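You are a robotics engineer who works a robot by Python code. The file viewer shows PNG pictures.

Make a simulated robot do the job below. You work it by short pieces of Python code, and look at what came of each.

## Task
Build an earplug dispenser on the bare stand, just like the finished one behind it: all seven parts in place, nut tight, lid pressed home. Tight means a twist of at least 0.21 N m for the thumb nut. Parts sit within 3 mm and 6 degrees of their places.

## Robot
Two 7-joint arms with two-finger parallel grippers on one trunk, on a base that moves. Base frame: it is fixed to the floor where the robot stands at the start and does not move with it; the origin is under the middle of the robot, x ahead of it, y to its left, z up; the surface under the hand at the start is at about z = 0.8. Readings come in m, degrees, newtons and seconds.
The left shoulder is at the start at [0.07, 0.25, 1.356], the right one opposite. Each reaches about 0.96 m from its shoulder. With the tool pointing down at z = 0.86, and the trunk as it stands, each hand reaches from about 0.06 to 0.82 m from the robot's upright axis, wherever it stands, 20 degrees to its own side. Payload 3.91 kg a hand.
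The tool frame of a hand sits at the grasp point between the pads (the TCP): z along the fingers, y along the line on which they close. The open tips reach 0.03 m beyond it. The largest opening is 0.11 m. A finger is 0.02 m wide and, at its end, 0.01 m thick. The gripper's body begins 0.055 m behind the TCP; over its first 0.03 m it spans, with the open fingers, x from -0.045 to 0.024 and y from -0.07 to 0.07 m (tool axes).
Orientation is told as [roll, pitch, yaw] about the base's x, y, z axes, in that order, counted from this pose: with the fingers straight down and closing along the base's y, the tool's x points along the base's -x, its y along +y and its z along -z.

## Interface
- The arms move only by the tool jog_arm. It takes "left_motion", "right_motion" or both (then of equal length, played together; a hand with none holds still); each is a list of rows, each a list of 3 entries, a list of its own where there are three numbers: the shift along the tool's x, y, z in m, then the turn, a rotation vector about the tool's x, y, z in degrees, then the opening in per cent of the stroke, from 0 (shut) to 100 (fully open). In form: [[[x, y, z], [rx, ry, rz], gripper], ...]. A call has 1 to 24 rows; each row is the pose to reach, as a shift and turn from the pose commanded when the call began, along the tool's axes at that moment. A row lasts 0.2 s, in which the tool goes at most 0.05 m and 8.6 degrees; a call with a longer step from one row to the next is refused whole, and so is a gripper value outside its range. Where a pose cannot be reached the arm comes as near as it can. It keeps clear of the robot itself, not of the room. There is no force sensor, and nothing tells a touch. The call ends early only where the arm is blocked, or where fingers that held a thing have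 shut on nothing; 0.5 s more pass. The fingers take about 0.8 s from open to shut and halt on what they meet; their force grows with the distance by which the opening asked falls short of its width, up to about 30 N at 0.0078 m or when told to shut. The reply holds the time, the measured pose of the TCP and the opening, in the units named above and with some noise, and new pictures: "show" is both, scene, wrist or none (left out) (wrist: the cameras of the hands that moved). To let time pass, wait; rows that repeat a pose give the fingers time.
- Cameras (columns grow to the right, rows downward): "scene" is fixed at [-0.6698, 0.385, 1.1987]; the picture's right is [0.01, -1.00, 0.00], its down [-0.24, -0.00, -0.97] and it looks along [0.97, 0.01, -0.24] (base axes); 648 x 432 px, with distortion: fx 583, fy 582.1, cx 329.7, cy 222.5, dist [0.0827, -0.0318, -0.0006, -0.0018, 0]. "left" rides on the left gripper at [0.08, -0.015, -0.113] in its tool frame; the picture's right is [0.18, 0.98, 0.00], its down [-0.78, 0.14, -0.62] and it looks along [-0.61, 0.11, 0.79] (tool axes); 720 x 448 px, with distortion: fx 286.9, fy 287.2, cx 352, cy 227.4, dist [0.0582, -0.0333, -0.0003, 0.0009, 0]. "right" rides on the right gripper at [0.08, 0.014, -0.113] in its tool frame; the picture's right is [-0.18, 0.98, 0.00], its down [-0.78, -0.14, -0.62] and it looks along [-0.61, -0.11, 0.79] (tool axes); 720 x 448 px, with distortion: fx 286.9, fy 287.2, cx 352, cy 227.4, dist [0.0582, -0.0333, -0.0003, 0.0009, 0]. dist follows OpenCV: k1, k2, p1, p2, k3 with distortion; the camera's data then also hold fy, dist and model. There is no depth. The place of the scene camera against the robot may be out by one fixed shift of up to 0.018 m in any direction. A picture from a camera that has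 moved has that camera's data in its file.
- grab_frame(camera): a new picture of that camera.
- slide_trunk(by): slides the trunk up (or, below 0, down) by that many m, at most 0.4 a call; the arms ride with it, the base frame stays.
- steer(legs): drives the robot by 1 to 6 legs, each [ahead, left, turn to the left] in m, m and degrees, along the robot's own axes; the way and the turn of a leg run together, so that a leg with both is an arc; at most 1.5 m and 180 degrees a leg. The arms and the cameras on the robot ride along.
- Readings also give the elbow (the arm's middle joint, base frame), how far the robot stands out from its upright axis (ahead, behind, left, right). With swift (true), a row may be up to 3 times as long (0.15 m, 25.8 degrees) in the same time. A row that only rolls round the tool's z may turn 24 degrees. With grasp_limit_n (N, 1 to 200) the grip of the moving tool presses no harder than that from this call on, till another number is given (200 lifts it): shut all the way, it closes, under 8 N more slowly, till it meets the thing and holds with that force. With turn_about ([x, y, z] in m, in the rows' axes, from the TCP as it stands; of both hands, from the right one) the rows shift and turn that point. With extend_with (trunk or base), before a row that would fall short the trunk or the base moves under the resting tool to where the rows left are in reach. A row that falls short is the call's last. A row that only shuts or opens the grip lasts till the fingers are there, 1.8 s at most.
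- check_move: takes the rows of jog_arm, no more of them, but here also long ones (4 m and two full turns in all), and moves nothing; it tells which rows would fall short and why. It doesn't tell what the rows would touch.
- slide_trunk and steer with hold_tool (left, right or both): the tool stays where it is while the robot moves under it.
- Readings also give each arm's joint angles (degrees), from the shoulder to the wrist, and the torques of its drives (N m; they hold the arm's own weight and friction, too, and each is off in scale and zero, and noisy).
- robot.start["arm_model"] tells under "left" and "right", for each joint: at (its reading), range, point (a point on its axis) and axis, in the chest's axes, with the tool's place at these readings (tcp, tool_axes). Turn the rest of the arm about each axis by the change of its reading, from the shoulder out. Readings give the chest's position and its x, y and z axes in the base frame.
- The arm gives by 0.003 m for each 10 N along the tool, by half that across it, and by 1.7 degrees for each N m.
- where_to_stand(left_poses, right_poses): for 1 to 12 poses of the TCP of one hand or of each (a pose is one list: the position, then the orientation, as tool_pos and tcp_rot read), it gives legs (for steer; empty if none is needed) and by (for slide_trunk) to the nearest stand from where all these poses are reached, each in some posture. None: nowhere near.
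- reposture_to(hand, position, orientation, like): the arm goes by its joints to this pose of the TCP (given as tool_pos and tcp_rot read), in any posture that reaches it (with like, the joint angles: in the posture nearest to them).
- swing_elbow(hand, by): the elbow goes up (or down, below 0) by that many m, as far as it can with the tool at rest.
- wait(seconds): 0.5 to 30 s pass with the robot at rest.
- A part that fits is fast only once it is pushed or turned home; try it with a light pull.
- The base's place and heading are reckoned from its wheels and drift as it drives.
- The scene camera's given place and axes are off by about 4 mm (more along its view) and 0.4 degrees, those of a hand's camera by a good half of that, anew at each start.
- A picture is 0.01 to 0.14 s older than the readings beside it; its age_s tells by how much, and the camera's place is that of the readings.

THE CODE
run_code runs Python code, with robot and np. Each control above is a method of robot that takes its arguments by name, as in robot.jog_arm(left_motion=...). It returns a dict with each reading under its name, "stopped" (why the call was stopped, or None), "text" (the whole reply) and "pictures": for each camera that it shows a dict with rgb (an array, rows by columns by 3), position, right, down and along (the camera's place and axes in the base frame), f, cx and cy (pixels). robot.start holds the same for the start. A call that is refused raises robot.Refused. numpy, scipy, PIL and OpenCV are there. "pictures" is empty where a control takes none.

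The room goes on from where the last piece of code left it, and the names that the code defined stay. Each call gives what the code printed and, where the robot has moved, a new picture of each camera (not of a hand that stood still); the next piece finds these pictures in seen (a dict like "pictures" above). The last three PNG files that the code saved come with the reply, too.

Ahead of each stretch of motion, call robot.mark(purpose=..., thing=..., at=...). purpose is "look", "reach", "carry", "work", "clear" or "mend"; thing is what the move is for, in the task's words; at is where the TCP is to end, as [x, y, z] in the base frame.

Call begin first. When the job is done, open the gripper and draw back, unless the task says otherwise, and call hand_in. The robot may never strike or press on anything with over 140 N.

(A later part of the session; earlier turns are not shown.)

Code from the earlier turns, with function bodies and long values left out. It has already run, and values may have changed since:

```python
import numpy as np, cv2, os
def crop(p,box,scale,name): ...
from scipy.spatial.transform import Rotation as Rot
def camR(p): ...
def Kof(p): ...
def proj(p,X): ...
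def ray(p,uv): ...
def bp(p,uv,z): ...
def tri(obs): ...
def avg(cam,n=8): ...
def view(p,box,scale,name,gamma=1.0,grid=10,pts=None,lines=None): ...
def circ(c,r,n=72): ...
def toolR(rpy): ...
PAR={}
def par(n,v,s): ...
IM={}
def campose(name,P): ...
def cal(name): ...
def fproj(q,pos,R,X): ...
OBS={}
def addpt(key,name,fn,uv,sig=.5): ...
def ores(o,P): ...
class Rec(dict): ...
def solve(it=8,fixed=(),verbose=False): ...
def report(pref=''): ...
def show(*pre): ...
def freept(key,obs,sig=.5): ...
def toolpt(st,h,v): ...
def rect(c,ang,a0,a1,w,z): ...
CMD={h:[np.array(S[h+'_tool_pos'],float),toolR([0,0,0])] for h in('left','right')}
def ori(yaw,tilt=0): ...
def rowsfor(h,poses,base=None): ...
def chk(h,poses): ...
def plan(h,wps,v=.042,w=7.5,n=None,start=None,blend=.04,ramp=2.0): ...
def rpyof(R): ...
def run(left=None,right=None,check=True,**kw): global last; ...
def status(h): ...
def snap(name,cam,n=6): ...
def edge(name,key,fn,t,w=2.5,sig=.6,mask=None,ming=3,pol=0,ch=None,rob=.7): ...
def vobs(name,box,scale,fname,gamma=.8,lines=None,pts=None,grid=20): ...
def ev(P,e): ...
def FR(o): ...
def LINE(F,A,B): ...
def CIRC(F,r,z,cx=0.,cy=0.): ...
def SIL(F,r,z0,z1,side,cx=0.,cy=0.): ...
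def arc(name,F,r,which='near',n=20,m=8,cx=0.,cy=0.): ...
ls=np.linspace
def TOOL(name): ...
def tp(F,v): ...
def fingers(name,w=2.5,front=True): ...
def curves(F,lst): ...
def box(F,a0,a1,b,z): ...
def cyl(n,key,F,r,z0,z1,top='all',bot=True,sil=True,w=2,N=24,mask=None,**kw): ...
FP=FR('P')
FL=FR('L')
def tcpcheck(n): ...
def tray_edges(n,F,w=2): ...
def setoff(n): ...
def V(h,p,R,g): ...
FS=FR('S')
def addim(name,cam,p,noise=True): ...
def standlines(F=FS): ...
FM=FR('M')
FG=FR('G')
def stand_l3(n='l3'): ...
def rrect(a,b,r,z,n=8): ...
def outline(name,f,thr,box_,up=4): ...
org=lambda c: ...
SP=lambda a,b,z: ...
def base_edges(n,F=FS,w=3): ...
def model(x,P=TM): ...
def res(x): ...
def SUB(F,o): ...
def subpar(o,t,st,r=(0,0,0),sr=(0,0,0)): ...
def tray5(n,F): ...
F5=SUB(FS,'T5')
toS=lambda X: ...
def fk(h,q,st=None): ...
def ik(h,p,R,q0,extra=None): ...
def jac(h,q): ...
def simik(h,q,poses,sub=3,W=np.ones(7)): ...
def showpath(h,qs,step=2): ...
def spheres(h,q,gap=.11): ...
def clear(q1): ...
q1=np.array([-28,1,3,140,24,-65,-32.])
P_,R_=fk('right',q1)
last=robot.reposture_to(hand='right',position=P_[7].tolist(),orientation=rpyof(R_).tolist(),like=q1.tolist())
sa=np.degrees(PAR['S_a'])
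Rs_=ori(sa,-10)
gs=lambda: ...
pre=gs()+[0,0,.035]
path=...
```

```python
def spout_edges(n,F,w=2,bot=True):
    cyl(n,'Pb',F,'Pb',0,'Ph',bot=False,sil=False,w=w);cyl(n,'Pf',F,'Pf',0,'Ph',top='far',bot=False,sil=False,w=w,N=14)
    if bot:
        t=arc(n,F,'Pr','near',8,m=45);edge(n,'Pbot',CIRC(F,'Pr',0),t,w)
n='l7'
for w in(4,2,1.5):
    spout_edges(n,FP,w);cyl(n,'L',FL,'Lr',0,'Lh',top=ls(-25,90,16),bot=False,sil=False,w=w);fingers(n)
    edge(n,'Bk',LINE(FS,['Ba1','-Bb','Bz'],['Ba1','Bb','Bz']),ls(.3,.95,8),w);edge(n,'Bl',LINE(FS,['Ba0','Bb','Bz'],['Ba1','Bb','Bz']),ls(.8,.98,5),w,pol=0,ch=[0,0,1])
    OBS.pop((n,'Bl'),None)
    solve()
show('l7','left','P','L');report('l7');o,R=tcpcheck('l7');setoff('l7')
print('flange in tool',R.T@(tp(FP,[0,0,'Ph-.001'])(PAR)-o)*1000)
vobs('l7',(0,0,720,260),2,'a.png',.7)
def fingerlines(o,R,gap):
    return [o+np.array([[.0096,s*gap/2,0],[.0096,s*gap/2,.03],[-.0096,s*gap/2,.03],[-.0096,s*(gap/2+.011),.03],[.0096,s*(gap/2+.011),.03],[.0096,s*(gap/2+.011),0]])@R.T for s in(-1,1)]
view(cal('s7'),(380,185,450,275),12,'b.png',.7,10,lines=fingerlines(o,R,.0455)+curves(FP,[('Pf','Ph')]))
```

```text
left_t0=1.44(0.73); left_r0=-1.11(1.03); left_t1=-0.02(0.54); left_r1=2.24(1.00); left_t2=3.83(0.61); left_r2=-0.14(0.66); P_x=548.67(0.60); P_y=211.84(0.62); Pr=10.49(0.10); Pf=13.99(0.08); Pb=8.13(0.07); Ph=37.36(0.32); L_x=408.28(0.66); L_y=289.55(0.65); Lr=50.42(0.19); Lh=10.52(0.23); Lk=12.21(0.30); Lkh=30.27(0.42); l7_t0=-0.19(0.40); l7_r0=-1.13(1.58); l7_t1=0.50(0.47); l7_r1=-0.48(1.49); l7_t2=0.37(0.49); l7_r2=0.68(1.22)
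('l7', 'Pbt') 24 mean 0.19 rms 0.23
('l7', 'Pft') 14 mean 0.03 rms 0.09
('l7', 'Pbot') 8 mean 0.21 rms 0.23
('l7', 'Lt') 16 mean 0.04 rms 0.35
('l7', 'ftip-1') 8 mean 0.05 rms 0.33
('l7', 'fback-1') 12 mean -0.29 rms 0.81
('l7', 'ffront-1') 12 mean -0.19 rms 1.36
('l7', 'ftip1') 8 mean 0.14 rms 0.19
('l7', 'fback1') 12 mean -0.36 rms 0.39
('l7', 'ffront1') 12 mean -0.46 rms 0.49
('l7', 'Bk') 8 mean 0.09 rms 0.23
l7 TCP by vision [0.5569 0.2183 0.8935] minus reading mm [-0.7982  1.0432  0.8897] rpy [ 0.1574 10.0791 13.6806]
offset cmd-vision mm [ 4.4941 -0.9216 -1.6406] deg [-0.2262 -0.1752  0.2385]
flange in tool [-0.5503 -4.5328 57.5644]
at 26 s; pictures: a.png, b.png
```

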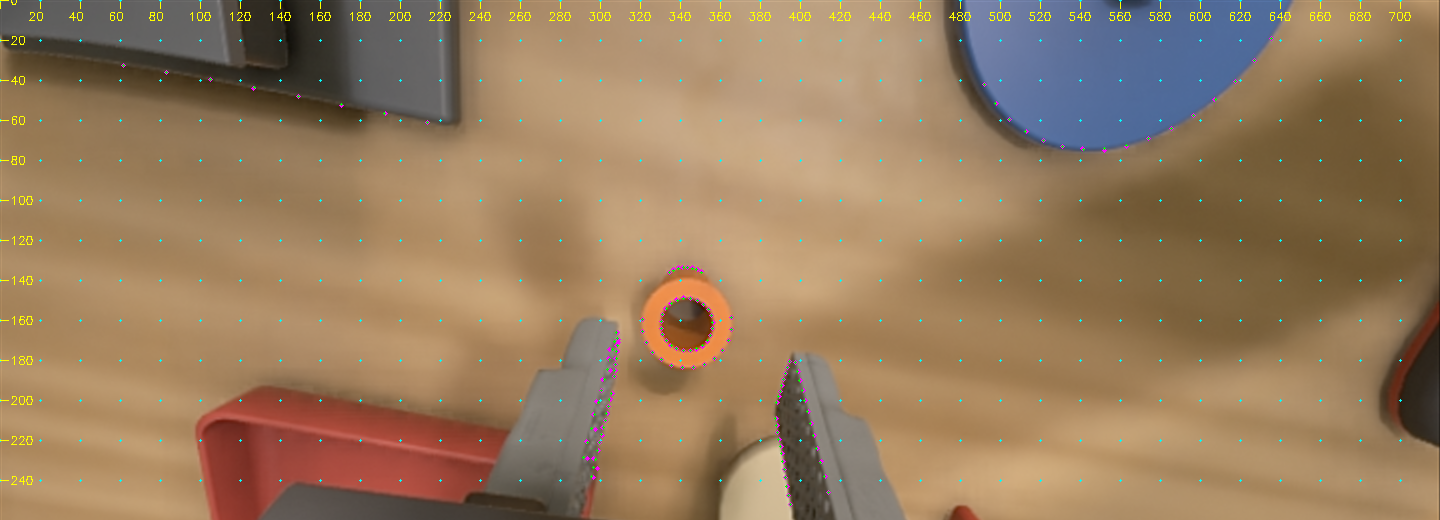

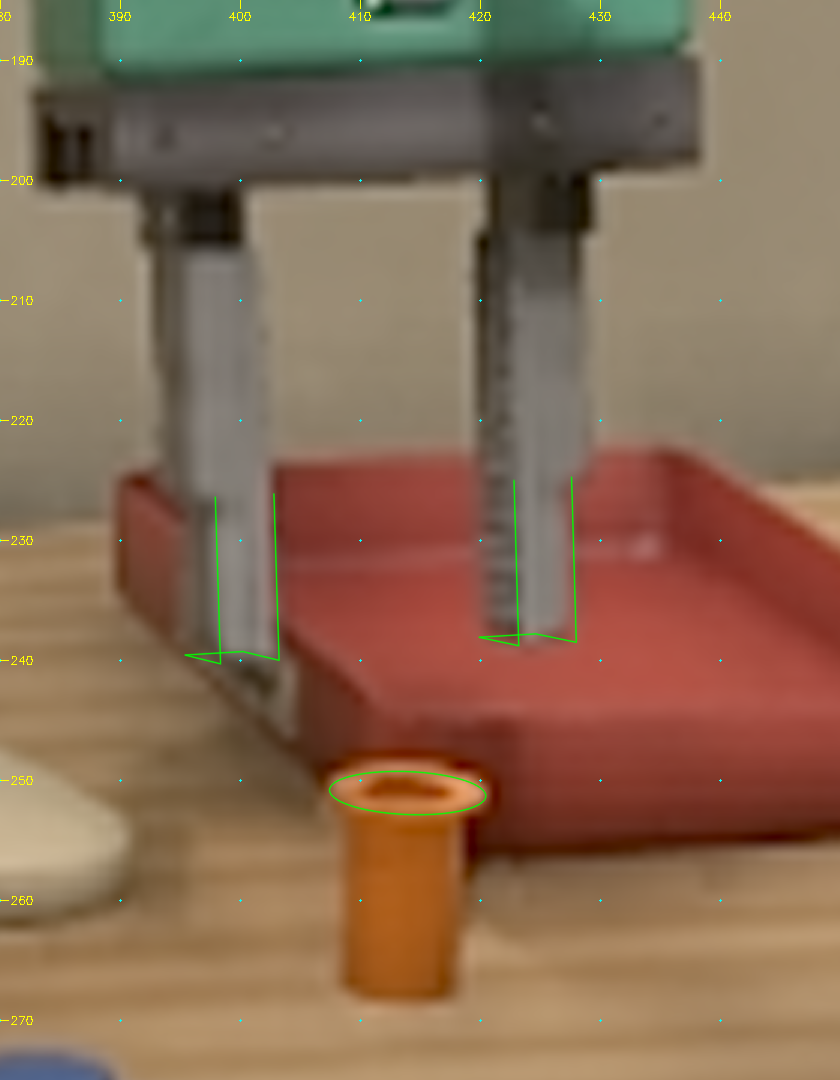

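```python
for k in('fback-1','ffront-1'):OBS.pop(('l7',k),None)
run(left=plan('left',[V('left',gs(),Rs_,36)],v=.018))
snap('l8','left')
for w in(4,2,1.5):
    spout_edges('l8',FP,w);solve()
show('l8','P');report('l8');o,R=tcpcheck('l8');setoff('l8')
print('flange in tool',R.T@(tp(FP,[0,0,'Ph-.001'])(PAR)-o)*1000)
vobs('l8',(270,110,440,240),7,'a.png',.7)
```

```text
rows 4 t 28.1 stopped None
left pos [0.5601, 0.2124, 0.8609] err mm [-1.4 -0.6  3. ] rot [-0.4, 10.1, 14.3] cmd [-0.27  9.88 14.07] gap 0.0398 
   q [38.3, 31.3, -55.5, 82.9, 56.2, -91.8, 53.6] tq [21.25, 6.0, 6.66, 6.84, 0.28, -0.13, -0.13]
l8 mount by reading [  81.7809  -14.3371 -113.3186] by cmd [  83.3012  -14.5488 -116.3432]
P_x=548.93(0.55); P_y=211.92(0.62); Pr=10.50(0.09); Pf=13.99(0.07); Pb=8.23(0.05); Ph=37.40(0.31); l8_t0=-0.66(0.36); l8_r0=0.42(1.58); l8_t1=-0.45(0.41); l8_r1=-0.90(1.62); l8_t2=0.46(0.51); l8_r2=-0.17(1.74)
('l8', 'Pbt') 24 mean 0.20 rms 0.23
('l8', 'Pft') 14 mean 0.02 rms 0.09
('l8', 'Pbot') 8 mean 0.06 rms 0.14
l8 TCP by vision [0.5587 0.2124 0.8608] minus reading mm [-1.3507  0.0152 -0.1116] rpy [-0.1891 10.0116 14.2003]
offset cmd-vision mm [ 2.7654  0.5629 -2.8696] deg [-0.0423 -0.1416 -0.12  ]
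flange in tool [ 5.3275  2.0123 25.2865]
at 28 s; pictures: scene, left, a.png
```

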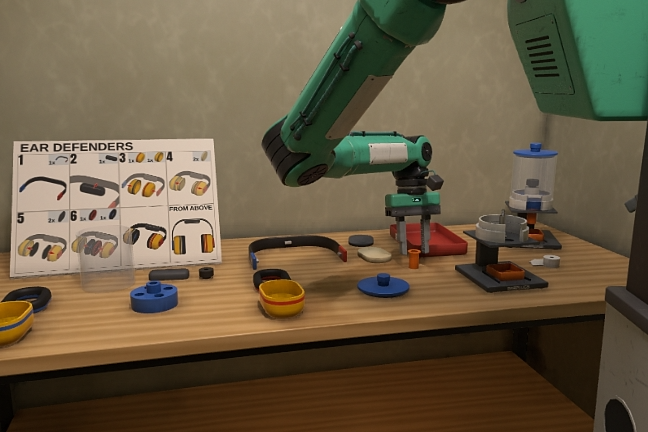

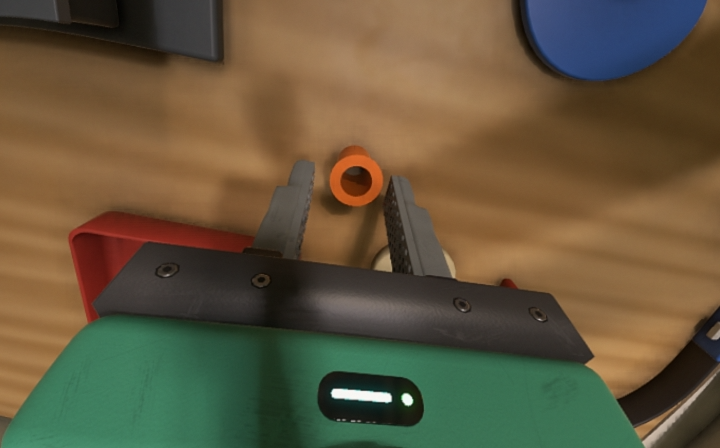

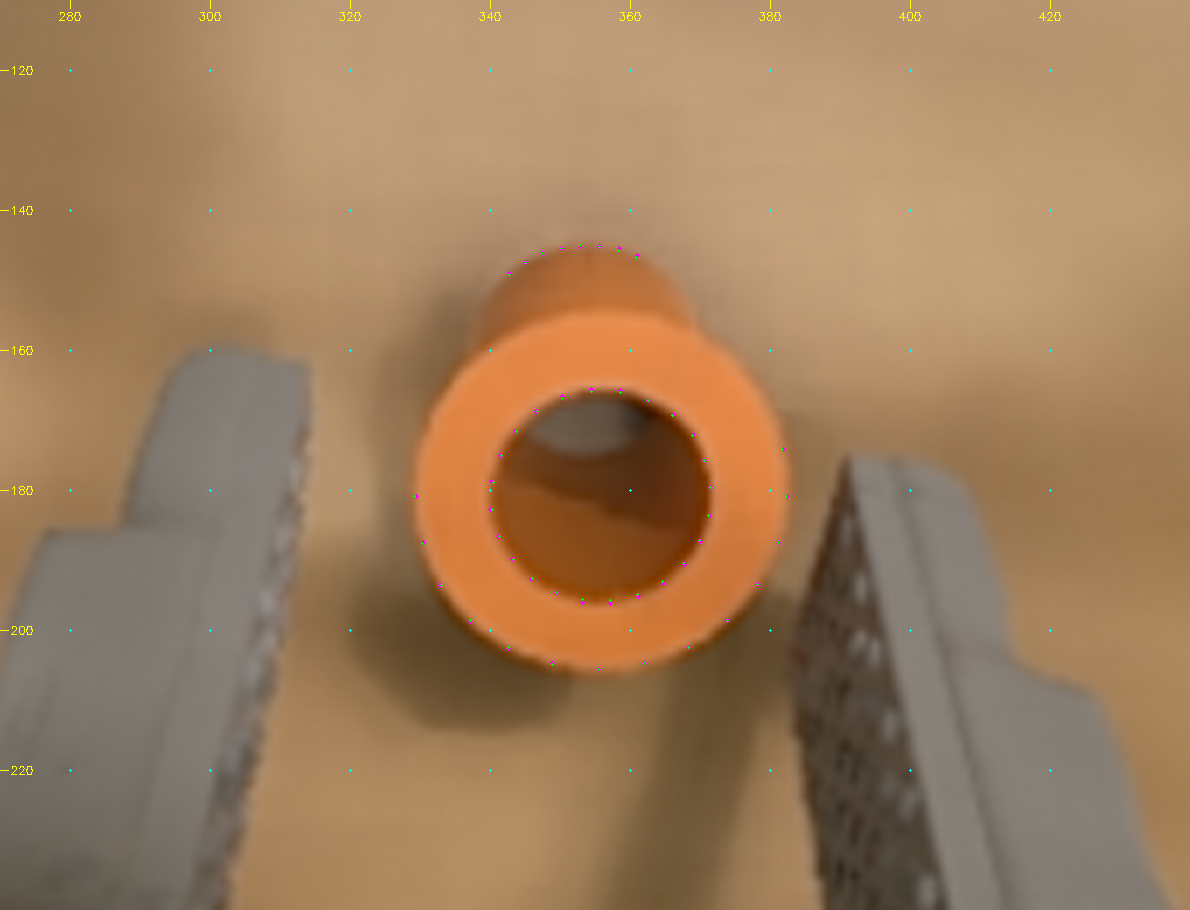

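```python
t=V('left',gs(),Rs_,33)
run(left=[t,(t[0],t[1],0)],grasp_limit_n=15)
snap('l9','left')
def HELD(name,o,R0_):
    F=TOOL(name)
    def f(P):
        O,R=F(P);r=np.array([P[o+'_rx'],P[o+'_ry'],P[o+'_rz']])
        return O+R@np.array([P[o+'_x'],P[o+'_y'],P[o+'_z']]),R@R0_@cv2.Rodrigues(r)[0]
    return f
def grabbed(name,o,F,sr=(.05,.05,0)):
    O,R=TOOL(name)(PAR);p,Rp_=F(PAR);subpar(o,R.T@(p-O),(.003,.003,.002),sr=sr);return R.T@Rp_
RhP=grabbed('l9','hP',FP)
for w in(4,2,1.5):
    spout_edges('l9',HELD('l9','hP',RhP),w);solve()
show('hP');report('l9');o,R=tcpcheck('l9');setoff('l9')
print('flange in tool',R.T@(tp(HELD('l9','hP',RhP),[0,0,'Ph-.001'])(PAR)-o)*1000)
vobs('l9',(270,110,440,240),7,'a.png',.7)
```

```text
rows 2 t 29.2 stopped None
left pos [0.5574, 0.214, 0.8577] err mm [-2.6 -0.5  0.9] rot [-0.1, 9.9, 13.6] cmd [-0.08  9.87 13.74] gap 0.027 
   q [38.2, 31.5, -55.8, 83.2, 55.9, -91.8, 53.2] tq [21.59, 5.22, 6.61, 6.6, 0.33, -0.2, -0.16]
l9 mount by reading [  79.8605  -15.6623 -114.4471] by cmd [  82.6537  -15.3709 -114.9191]
hP_x=-1.54(0.41); hP_y=-0.32(0.35); hP_z=59.48(0.87); hP_rx=-1.76(9.34); hP_ry=1.62(7.23); hP_rz=0.00(0.00)
('l9', 'Pbt') 24 mean 0.09 rms 0.14
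('l9', 'Pft') 14 mean -0.23 rms 0.42
('l9', 'Pbot') 8 mean 0.01 rms 0.09
l9 TCP by vision [0.5578 0.2138 0.8588] minus reading mm [ 0.4231 -0.1795  1.054 ] rpy [ 0.1341 10.0325 13.5014]
offset cmd-vision mm [ 2.2179  0.7238 -1.9629] deg [-0.1634 -0.2041  0.2762]
flange in tool [ 4.7271 -0.1883 23.6282]
at 29 s; pictures: scene, left, a.png
```

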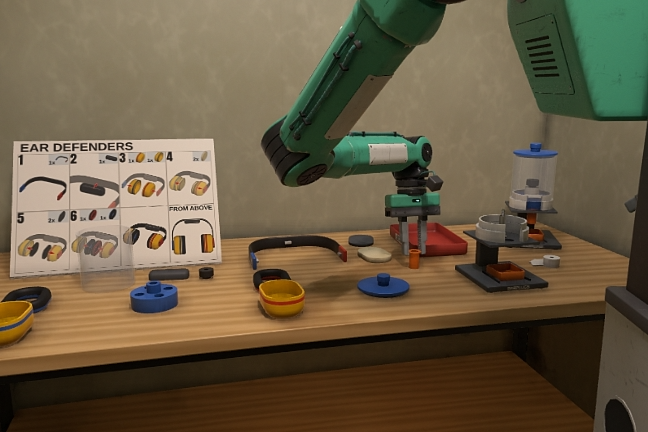

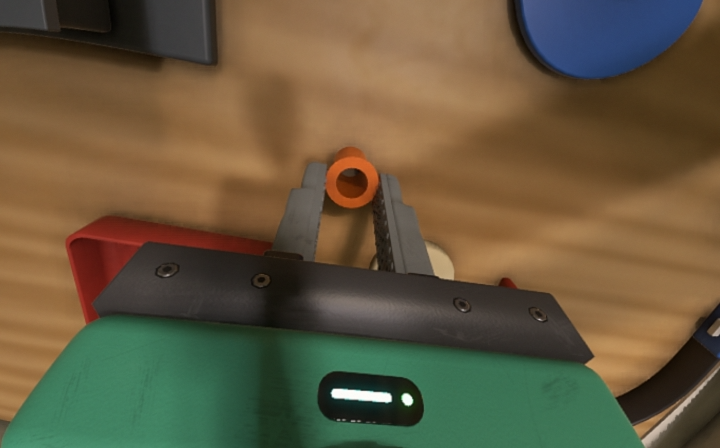

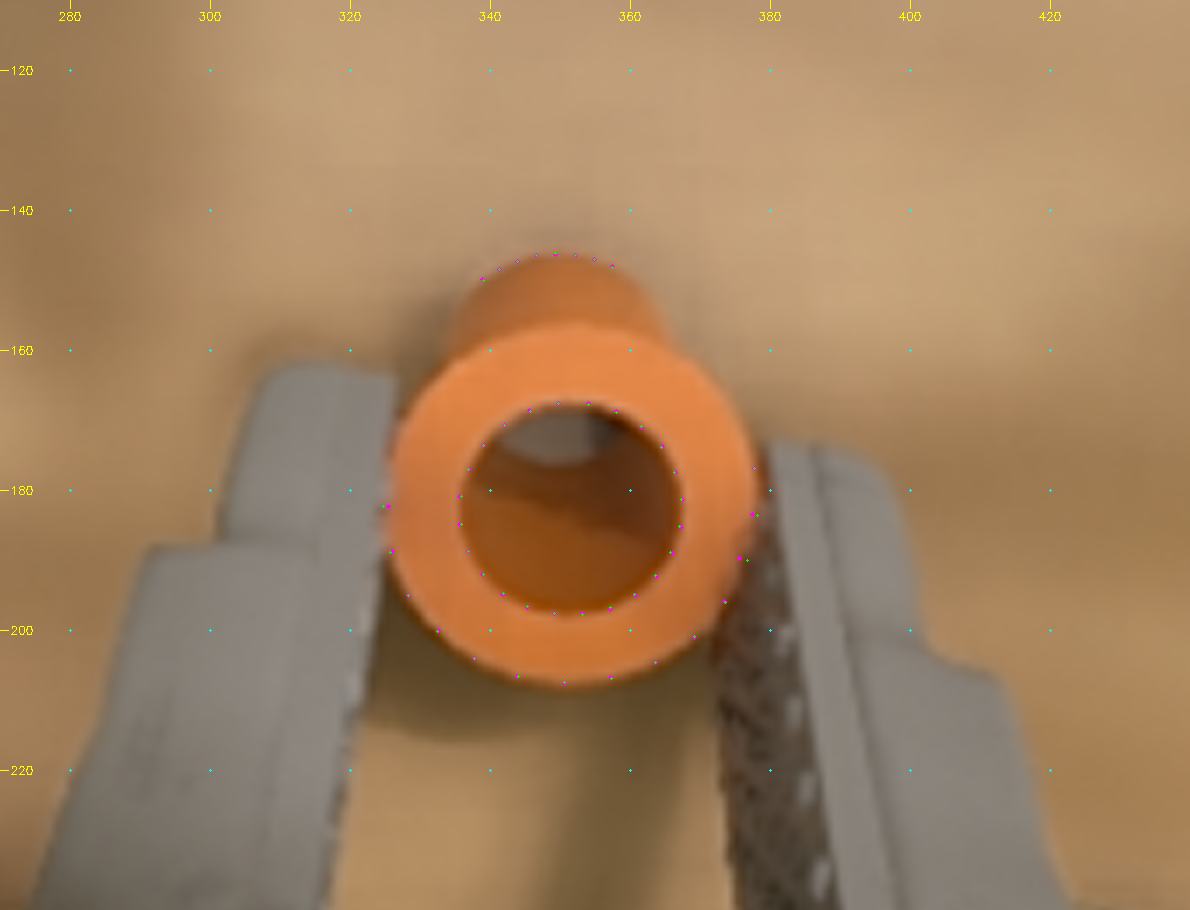

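```python
def tcp_for(o,p,R): return np.array(p)-R@np.array([PAR[o+'_x'],PAR[o+'_y'],PAR[o+'_z']])
P0_=FP(PAR)[0]
robot.mark(purpose='carry',thing='orange spout',at=tcp_for('hP',SP(-.025,0,.064),Rs_).round(4).tolist())
path=plan('left',[V('left',tcp_for('hP',P0_+[0,0,.04],Rs_),Rs_,0),V('left',tcp_for('hP',SP(.06,.1,.16),Rs_),Rs_,0),V('left',tcp_for('hP',SP(-.025,.012,.165),Rs_),Rs_,0),V('left',tcp_for('hP',SP(-.025,0,.132),Rs_),Rs_,0)],blend=.03,v=.038)
print(toS([p[0]+p[1]@[-.0015,0,.0595] for p in path]).round(3))
run(left=path)
snap('l10','left');snap('r10','right');snap('s10','scene')
FH=HELD('l10','hP',RhP)
view(cal('l10'),(230,60,470,260),5.5,'a.png',.7,20,lines=curves(FH,[('Pb','Ph'),('Pr',0)])+standlines()[1:2]+standlines()[4:])
view(cal('r10'),(450,60,660,260),5,'b.png',.6,20,lines=curves(FH,[('Pb','Ph'),('Pr',0)]))
```

```text
[[ 0.112  0.142  0.007]
 [ 0.111  0.141  0.034]
 [ 0.1    0.132  0.068]
 [ 0.086  0.12   0.1  ]
 [ 0.073  0.109  0.133]
 [ 0.055  0.092  0.155]
 [ 0.03   0.067  0.16 ]
 [ 0.005  0.04   0.161]
 [-0.019  0.015  0.16 ]
 [-0.023  0.003  0.139]
 [-0.023  0.     0.13 ]]
rows 11 t 31.8 stopped None
left pos [0.4631, 0.0413, 0.9914] err mm [-0.3 -3.5  2.1] rot [0.1, 10.0, 14.2] cmd [-0.21  9.84 14.11] gap 0.027 
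   q [54.9, 24.8, -75.0, 105.4, 69.2, -97.0, 89.7] tq [21.44, 0.91, 8.09, 5.71, 0.27, 0.07, -0.17]
l10 mount by reading [  81.1818  -14.3021 -114.3651] by cmd [  82.3489  -18.3778 -116.3823]
r10 mount by reading [  81.1137   12.6609 -113.2436] by cmd [  79.9637   13.2813 -112.4838]
at 32 s; pictures: scene, left, a.png, b.png
```

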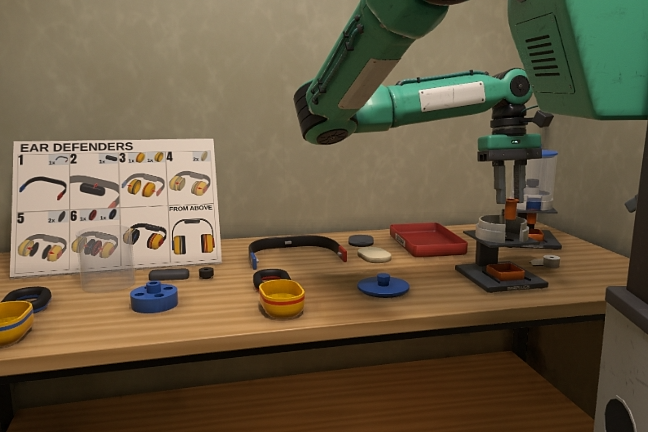

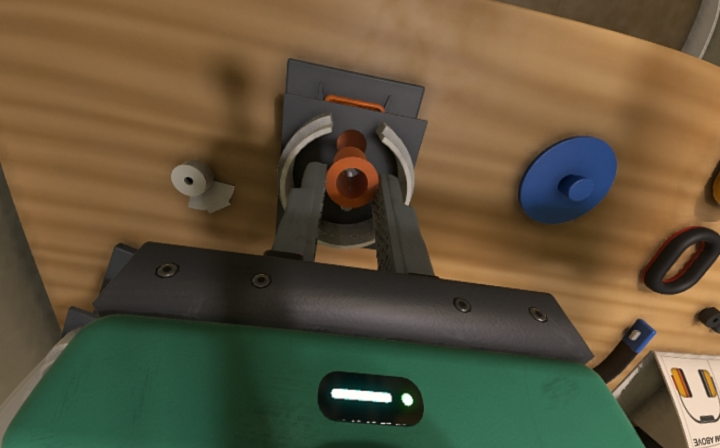

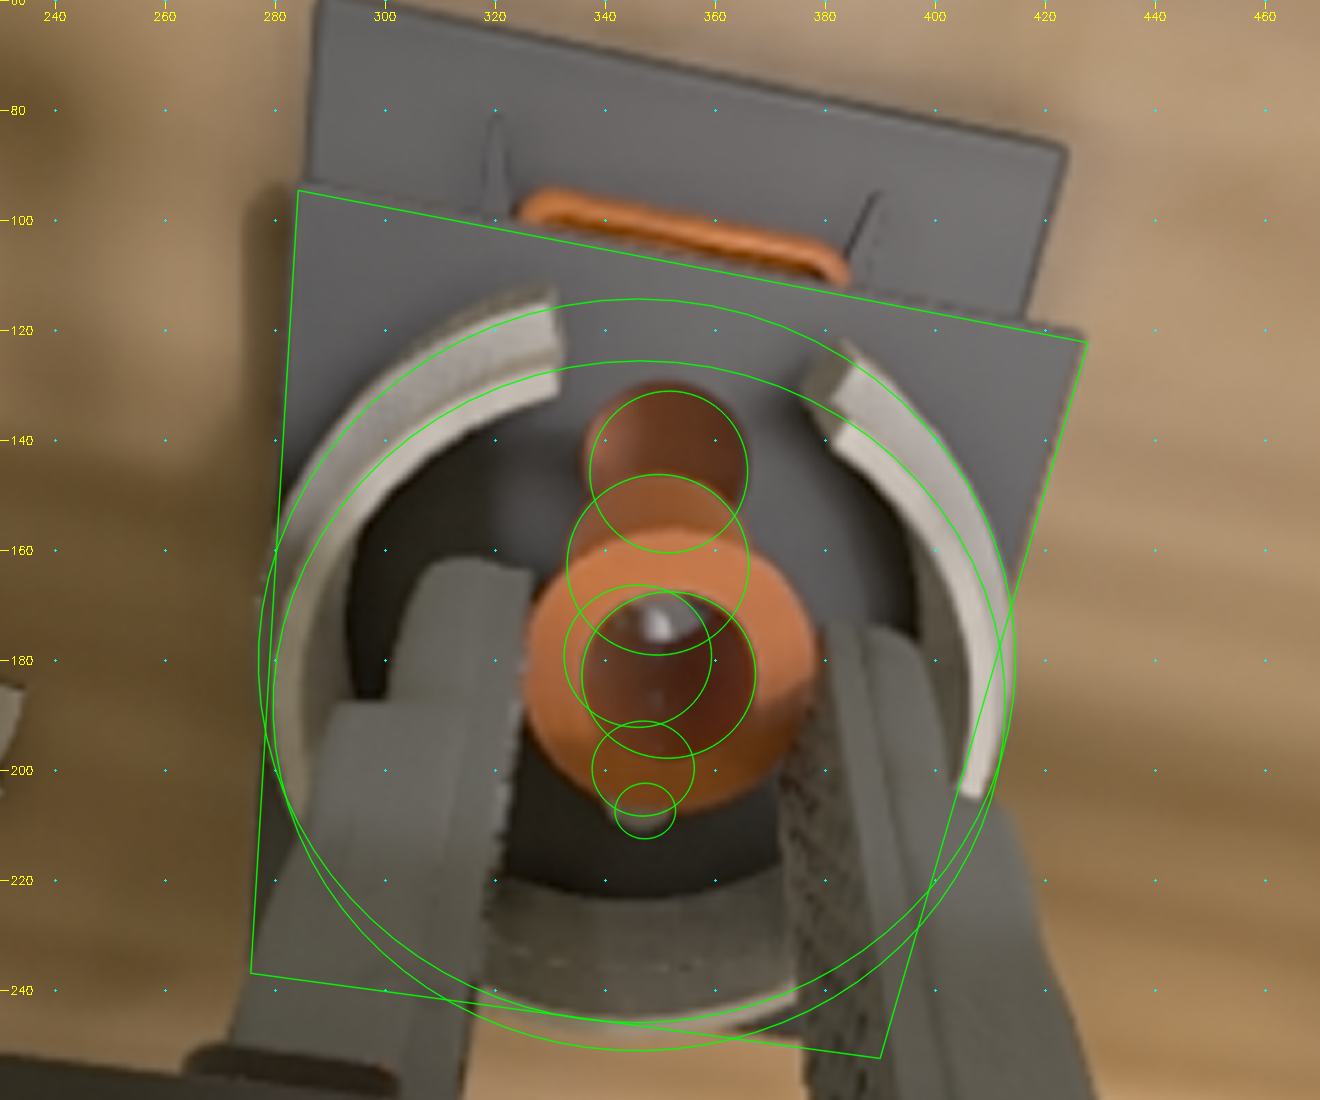

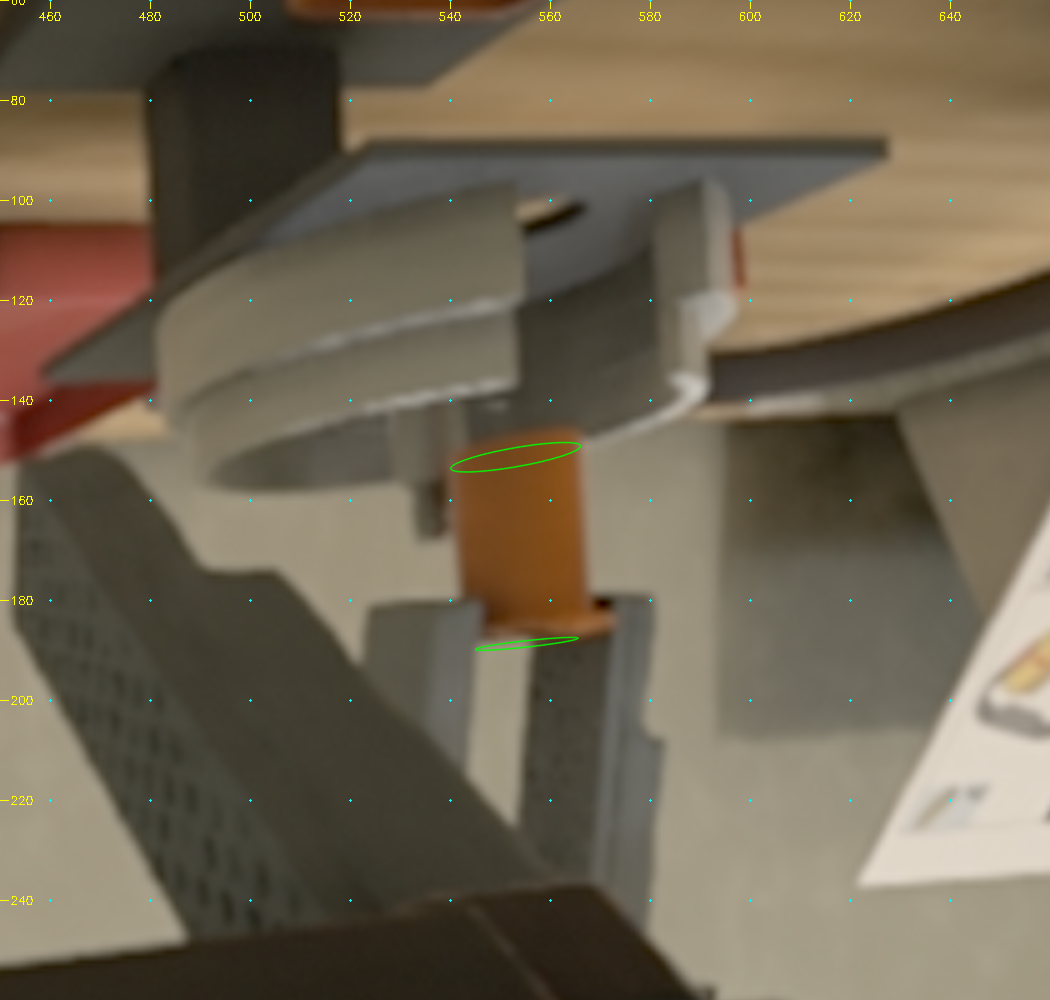

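```python
def grip_hulls(o,R,gap):
    H=[]
    for s in(-1,1):
        H.append([[x*w,s*(gap/2+t),z] for x in(-1,1) for w,z,th in((.01,.03,.011),(.012,0,.012)) for t in(0,th)])
        H.append([[x*w,s*(gap/2+t),z] for x in(-1,1) for w,z in((.0125,.002),(.02,-.056)) for t in(0,.015)])
    H.append([[x,y,z] for x in(-.045,.024) for y in(-.06,.06) for z in(-.055,-.085)])
    return [o+np.array(h)@R.T for h in H]
def cylpts(F,r,z0,z1,cx=0.): return np.r_[tuple(curves(F,[(r,z0,cx),(r,z1,cx)]))]
def mkmask(name,hulls,dil=3):
    q=cal(name);m=np.zeros(q['rgb'].shape[:2],np.uint8)
    for h in hulls:
        Xc=(h-q['position'])@camR(q).T;ok=(Xc[:,2]>.01)&(np.hypot(Xc[:,0],Xc[:,1])<1.7*Xc[:,2])
        if ok.sum()>2:cv2.fillConvexPoly(m,cv2.convexHull(np.round(proj(q,h[ok])).astype(np.int32)),1)
    m=cv2.dilate(m,np.ones((2*dil+1,2*dil+1),np.uint8))
    return lambda u:not m[int(round(u[1])),int(round(u[0]))]
def lh(n): return grip_hulls(*TOOL(n)(PAR),IM[n]['st'][IM[n]['cam']+'_finger_gap'])
def stand_top(n,extra=(),w=2,hole=False,inner=True):
    H=lh(n)+list(extra);m=mkmask(n,H);m2=mkmask(n,H+[cylpts(FS,'Ro2','Dz','Rs'),cylpts(FS,'Ro','Rs','Rz')]);m3=mkmask(n,H+[cylpts(FS,'Ro2','Dz','Rz'),box(FS,'Da0','Da1','Db','Dz')])
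    A=ls(-152,152,60)
    if inner:edge(n,'Ri',CIRC(FS,'Ri','Rz'),A,w,mask=m,ming=6)
    edge(n,'Ro2',CIRC(FS,'Ro2','Rs'),A,w,mask=mkmask(n,H+[cylpts(FS,'Ro','Rs','Rz')],2),ming=6)
    edge(n,'Dl',LINE(FS,['Da0','Db','Dz'],['Da1','Db','Dz']),ls(.04,.96,14),w,mask=m2,ming=8);edge(n,'Dr',LINE(FS,['Da0','-Db','Dz'],['Da1','-Db','Dz']),ls(.04,.96,14),w,mask=m2,ming=8)
    edge(n,'Df',LINE(FS,['Da0','-Db','Dz'],['Da0','Db','Dz']),ls(.04,.96,14),w,mask=m2,ming=8);edge(n,'Dk',LINE(FS,['Da1','-Db','Dz'],['Da1','Db','Dz']),ls(.04,.96,14),w,mask=m2,ming=8)
    for k,(a,b) in dict(Bf2=(['Ba0-.0006','-Bb','Bz-.002'],['Ba0-.0006','Bb','Bz-.002']),Bl2=(['Ba0','Bb+.0006','Bz-.002'],['Ba1','Bb+.0006','Bz-.002']),Br2=(['Ba0','-Bb-.0006','Bz-.002'],['Ba1','-Bb-.0006','Bz-.002'])).items():edge(n,k,LINE(FS,a,b),ls(.05,.95,10),w,mask=m3,ming=8,sig=1.)
    if hole:edge(n,'O',CIRC(FS,'Or','Dz','Oa'),ls(0,345,24),w,mask=m)
def stand_side(n,extra=(),w=2.5):
    m=mkmask(n,lh(n)+list(extra))
    edge(n,'Bl',LINE(FS,['Ba0','Bb','Bz'],['Ba1','Bb','Bz']),ls(.08,.95,14),w,mask=m);edge(n,'Bk',LINE(FS,['Ba1','-Bb','Bz'],['Ba1','Bb','Bz']),np.r_[ls(.05,.3,5),ls(.82,.95,3)],w,mask=m)
    edge(n,'Dfb',LINE(FS,['Da0','-Db','Dz-Dt'],['Da0','Db','Dz-Dt']),ls(.05,.95,12),w,mask=m);edge(n,'Dv',LINE(FS,['Da0','Db','Dz-Dt'],['Da0','Db','Dz']),ls(.35,.65,3),w,mask=m)
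    edge(n,'Rt',CIRC(FS,'Ro','Rz'),ls(-60,100,20),w,mask=m)
    edge(n,'C1',LINE(FS,['Ca1','-Cb','Bz'],['Ca1','-Cb','Dz']),ls(.2,.7,6),w,mask=m);edge(n,'C2',LINE(FS,['Ca0','Cb','Bz'],['Ca0','Cb','Dz']),ls(.16,.3,4),w,mask=m)
par('Ca0',.051,.003);par('Ca1',.064,.003);par('Cb',.02,.002)
def others(n,w=2,G=True,L=True):
    m=mkmask(n,lh(n))
    if G:cyl(n,'G',FG,'Gr',0,'Gh',bot=False,sil=False,w=w,mask=m);cyl(n,'Gb',FG,'Gb',0,'Gh',bot=False,sil=False,w=w,mask=m,N=10)
    if L:cyl(n,'L',FL,'Lr',0,'Lh',top='far',bot=False,sil=False,w=w,mask=m)
for w in(3,2,1.5):
    ex=[cylpts(FH,'Pr',0,'Ph'),cylpts(FH,'Pf','Ph-.002','Ph')]
    stand_top('l10',ex,w,hole=True);spout_edges('l10',FH,w);others('l10',w)
    stand_side('r10',ex+lh('l10'),w);stand_side('r1',lh('l6'),w);stand_side('r7',lh('l7'),w)
    for n in('r10','r7'):cyl(n,'G',FG,'Gr',0,'Gh',w=w)
    for n in('r10','s10'):cyl(n,'P',FH,'Pr',0,.028,top=None,w=w,ch=[1,0,-1],sig=.9)
    edge('l10','Tft',LINE(F5,['-Ta','-Tb','Th'],['-Ta','Tb','Th']),ls(.2,.8,8),w,ch=[1,0,0])
    solve()
show('left','l10','r10','hP');show('S_','O','R','K','T5','P','G');report('l10');report('r10');report('s10')
o,R=tcpcheck('l10');setoff('l10');print('spout bottom',toS(FH(PAR)[0])*1000,'top',toS(tp(FH,[0,0,'Ph'])(PAR))*1000)
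vobs('l10',(230,50,470,260),5.5,'a.png',.7);vobs('r10',(430,0,660,220),5,'b.png',.6)
```

```text
left_t0=1.50(0.68); left_r0=-1.41(0.96); left_t1=0.20(0.45); left_r1=1.51(0.93); left_t2=4.14(0.53); left_r2=-0.41(0.65); hP_x=-1.67(0.25); hP_y=-0.35(0.24); hP_z=59.78(0.52); hP_rx=-3.42(6.25); hP_ry=2.36(5.11); hP_rz=0.00(0.00); l10_t0=0.39(0.29); l10_r0=-2.05(1.25); l10_t1=0.25(0.40); l10_r1=-0.06(0.91); l10_t2=-0.15(0.37); l10_r2=-2.24(0.97); r10_t0=0.16(0.49); r10_r0=-1.39(1.19); r10_t1=0.44(0.46); r10_r1=-0.02(1.26); r10_t2=0.26(0.43); r10_r2=0.43(1.05)
P_x=549.22(0.49); P_y=212.01(0.60); Pr=10.50(0.09); Pf=13.95(0.06); Pb=8.28(0.04); Ph=37.51(0.29); S_x=477.14(0.47); S_y=47.85(0.61); S_a=242.53(1.34); Ri=42.55(0.09); Ro=46.04(0.30); Ro2=50.94(0.11); Rs=111.42(0.25); Rz=124.89(0.25); Oa=-26.16(0.32); Or=11.55(0.21); Ka=6.53(0.60); Kb=29.08(0.34); Kz=17.61(0.30); Ka0=-59.41(0.41); Kb0=33.83(0.19); G_x=567.71(0.54); G_y=-89.88(0.67); Gr=16.94(0.06); Gh=19.60(0.09); Gb=4.19(0.20); T5_x=-22.66(0.33); T5_y=0.97(0.20); T5_z=14.74(0.17); T5_rx=0.00(0.00); T5_ry=-14.20(3.65); T5_rz=8.99(9.47)
('l10', 'Ri') 32 mean 0.07 rms 0.25
('l10', 'Ro2') 22 mean 0.03 rms 0.36
('l10', 'Dl') 4 mean -0.14 rms 0.15
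('l10', 'Dr') 4 mean -0.07 rms 0.18
('l10', 'Df') 8 mean -0.23 rms 0.51
('l10', 'Bf2') 10 mean -0.08 rms 0.13
('l10', 'Bl2') 2 mean 0.01 rms 0.03
('l10', 'Br2') 2 mean 0.06 rms 0.06
('l10', 'O') 14 mean 0.01 rms 0.17
('l10', 'Pbt') 24 mean 0.11 rms 0.20
('l10', 'Pft') 14 mean -0.03 rms 0.45
('l10', 'Pbot') 8 mean 0.06 rms 0.17
('l10', 'Gt') 24 mean 0.09 rms 0.22
('l10', 'Gbt') 10 mean 0.02 rms 0.14
('l10', 'Lt') 24 mean -0.00 rms 0.15
('l10', 'Tft') 8 mean 0.16 rms 0.28
('r10', 'Bl') 14 mean -0.10 rms 0.24
('r10', 'Bk') 8 mean -0.10 rms 0.15
('r10', 'Dfb') 12 mean -0.03 rms 0.08
('r10', 'Dv') 3 mean -0.04 rms 0.04
('r10', 'Rt') 11 mean -0.03 rms 0.51
('r10', 'C1') 6 mean 0.07 rms 0.35
('r10', 'Gt') 24 mean 0.17 rms 0.28
('r10', 'Gb') 12 mean -0.06 rms 0.10
('r10', 'Gs-1') 3 mean -0.03 rms 0.38
('r10', 'Gs1') 4 mean -0.49 rms 0.55
('r10', 'Pb') 12 mean -0.03 rms 0.21
('r10', 'Ps-1') 4 mean 0.16 rms 0.19
('r10', 'Ps1') 4 mean -0.04 rms 0.48
('s10', 'Pb') 12 mean -0.04 rms 0.27
('s10', 'Ps-1') 4 mean 0.01 rms 0.13
('s10', 'Ps1') 4 mean -0.11 rms 0.12
l10 TCP by vision [0.4626 0.0424 0.9932] minus reading mm [-0.4969  1.1323  1.7664] rpy [ 0.121   9.9176 14.0219]
offset cmd-vision mm [ 0.8048  2.4069 -3.8772] deg [-0.2989 -0.1534  0.1494]
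spout bottom [[-24.0662  -2.0066 133.564 ]] top [[-24.0256  -1.8939 171.0756]]
at 32 s; pictures: a.png, b.png
```

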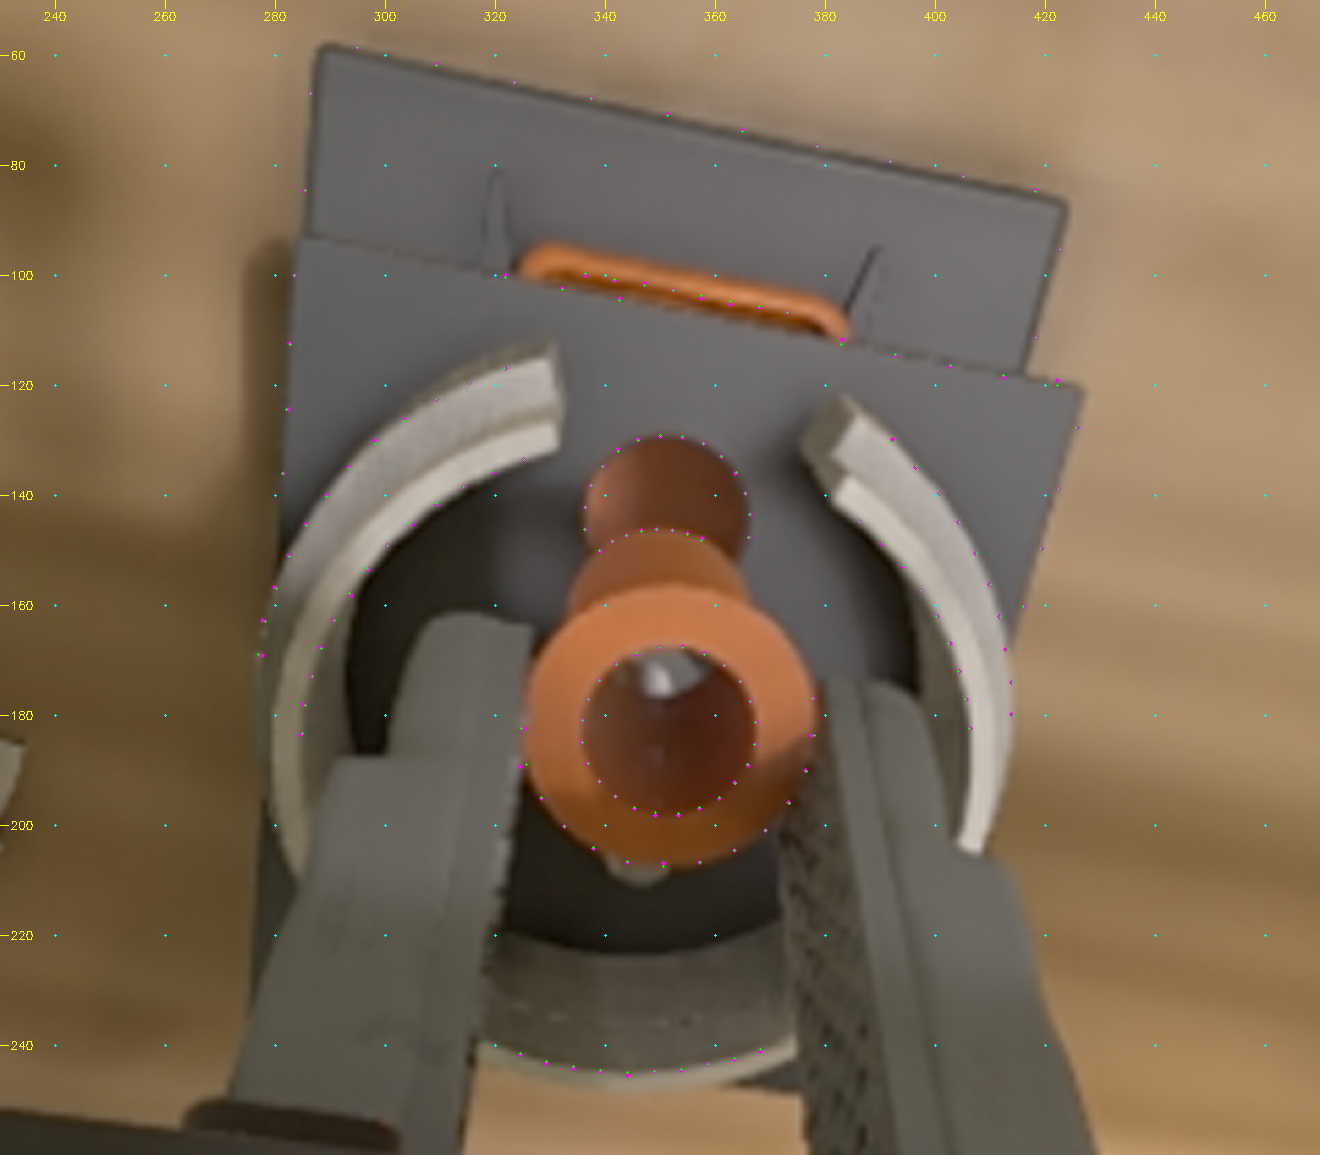

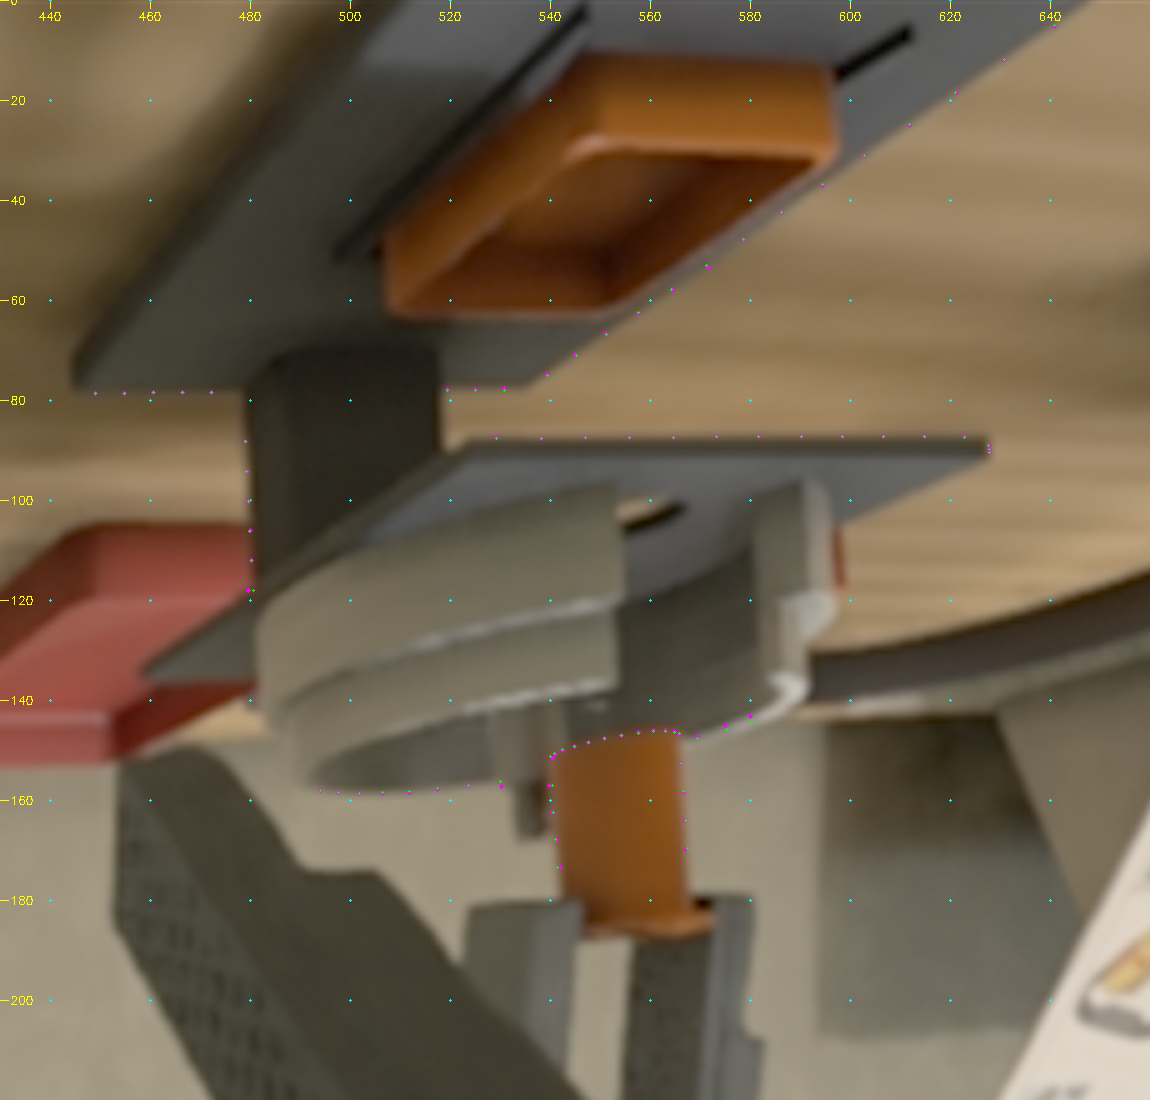

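```python
run(left=plan('left',[V('left',tcp_for('hP',SP(PAR['Oa'],0,.112),Rs_),Rs_,0),V('left',tcp_for('hP',SP(PAR['Oa'],0,.096),Rs_),Rs_,0)],v=.018))
def look_spout(k):
    l,r=f'l{k}',f'r{k}';snap(l,'left');snap(r,'right');FH=HELD(l,'hP',RhP)
    for w in(3,2,1.5):
        ex=[cylpts(FH,'Pr',0,'Ph'),cylpts(FH,'Pf','Ph-.002','Ph')]
        stand_top(l,ex,w);spout_edges(l,FH,w,bot=False);others(l,w);stand_side(r,ex+lh(l),w);cyl(r,'G',FG,'Gr',0,'Gh',w=w)
        solve()
    show(l+'_','hP');tcpcheck(l);setoff(l);print('spout bottom',toS(FH(PAR)[0])*1000,'top',toS(tp(FH,[0,0,'Ph'])(PAR))*1000)
    vobs(l,(230,60,470,270),5,'a.png',.7,lines=curves(FH,[('Pr',0)]));vobs(r,(460,40,660,200),6,'b.png',.6,lines=curves(FH,[('Pr',0),('Pf','Ph')]))
look_spout(11)
```

```text
rows 5 t 33.2 stopped None
left pos [0.4613, 0.0451, 0.9537] err mm [ 0.3 -1.3  2. ] rot [0.1, 10.0, 14.2] cmd [-0.33  9.92 13.97] gap 0.027 
   q [52.2, 25.0, -76.6, 103.0, 66.1, -93.9, 87.6] tq [21.17, 1.9, 7.71, 6.27, 0.22, -0.03, -0.12]
l11 mount by reading [  82.8351  -14.6128 -114.3788] by cmd [  82.9416  -17.0896 -116.3398]
r11 mount by reading [  81.1915   12.6689 -113.1813] by cmd [  80.1285   13.2479 -112.525 ]
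hP_x=-1.72(0.25); hP_y=-0.36(0.23); hP_z=59.84(0.52); hP_rx=-3.51(6.08); hP_ry=1.75(4.93); hP_rz=0.00(0.00); l11_t0=-0.44(0.26); l11_r0=-3.06(1.15); l11_t1=1.23(0.35); l11_r1=0.86(0.82); l11_t2=0.28(0.32); l11_r2=-2.22(0.87)
l11 TCP by vision [0.4608 0.0451 0.9563] minus reading mm [-0.4843  0.036   2.5567] rpy [ 0.0849  9.9159 13.9851]
offset cmd-vision mm [ 0.1362  1.2698 -4.5447] deg [-0.4003 -0.0923  0.053 ]
spout bottom [[-24.8823   1.0121  96.3327]] top [[-24.8644   1.1567 133.8856]]
at 33 s; pictures: scene, left, a.png, b.png
```

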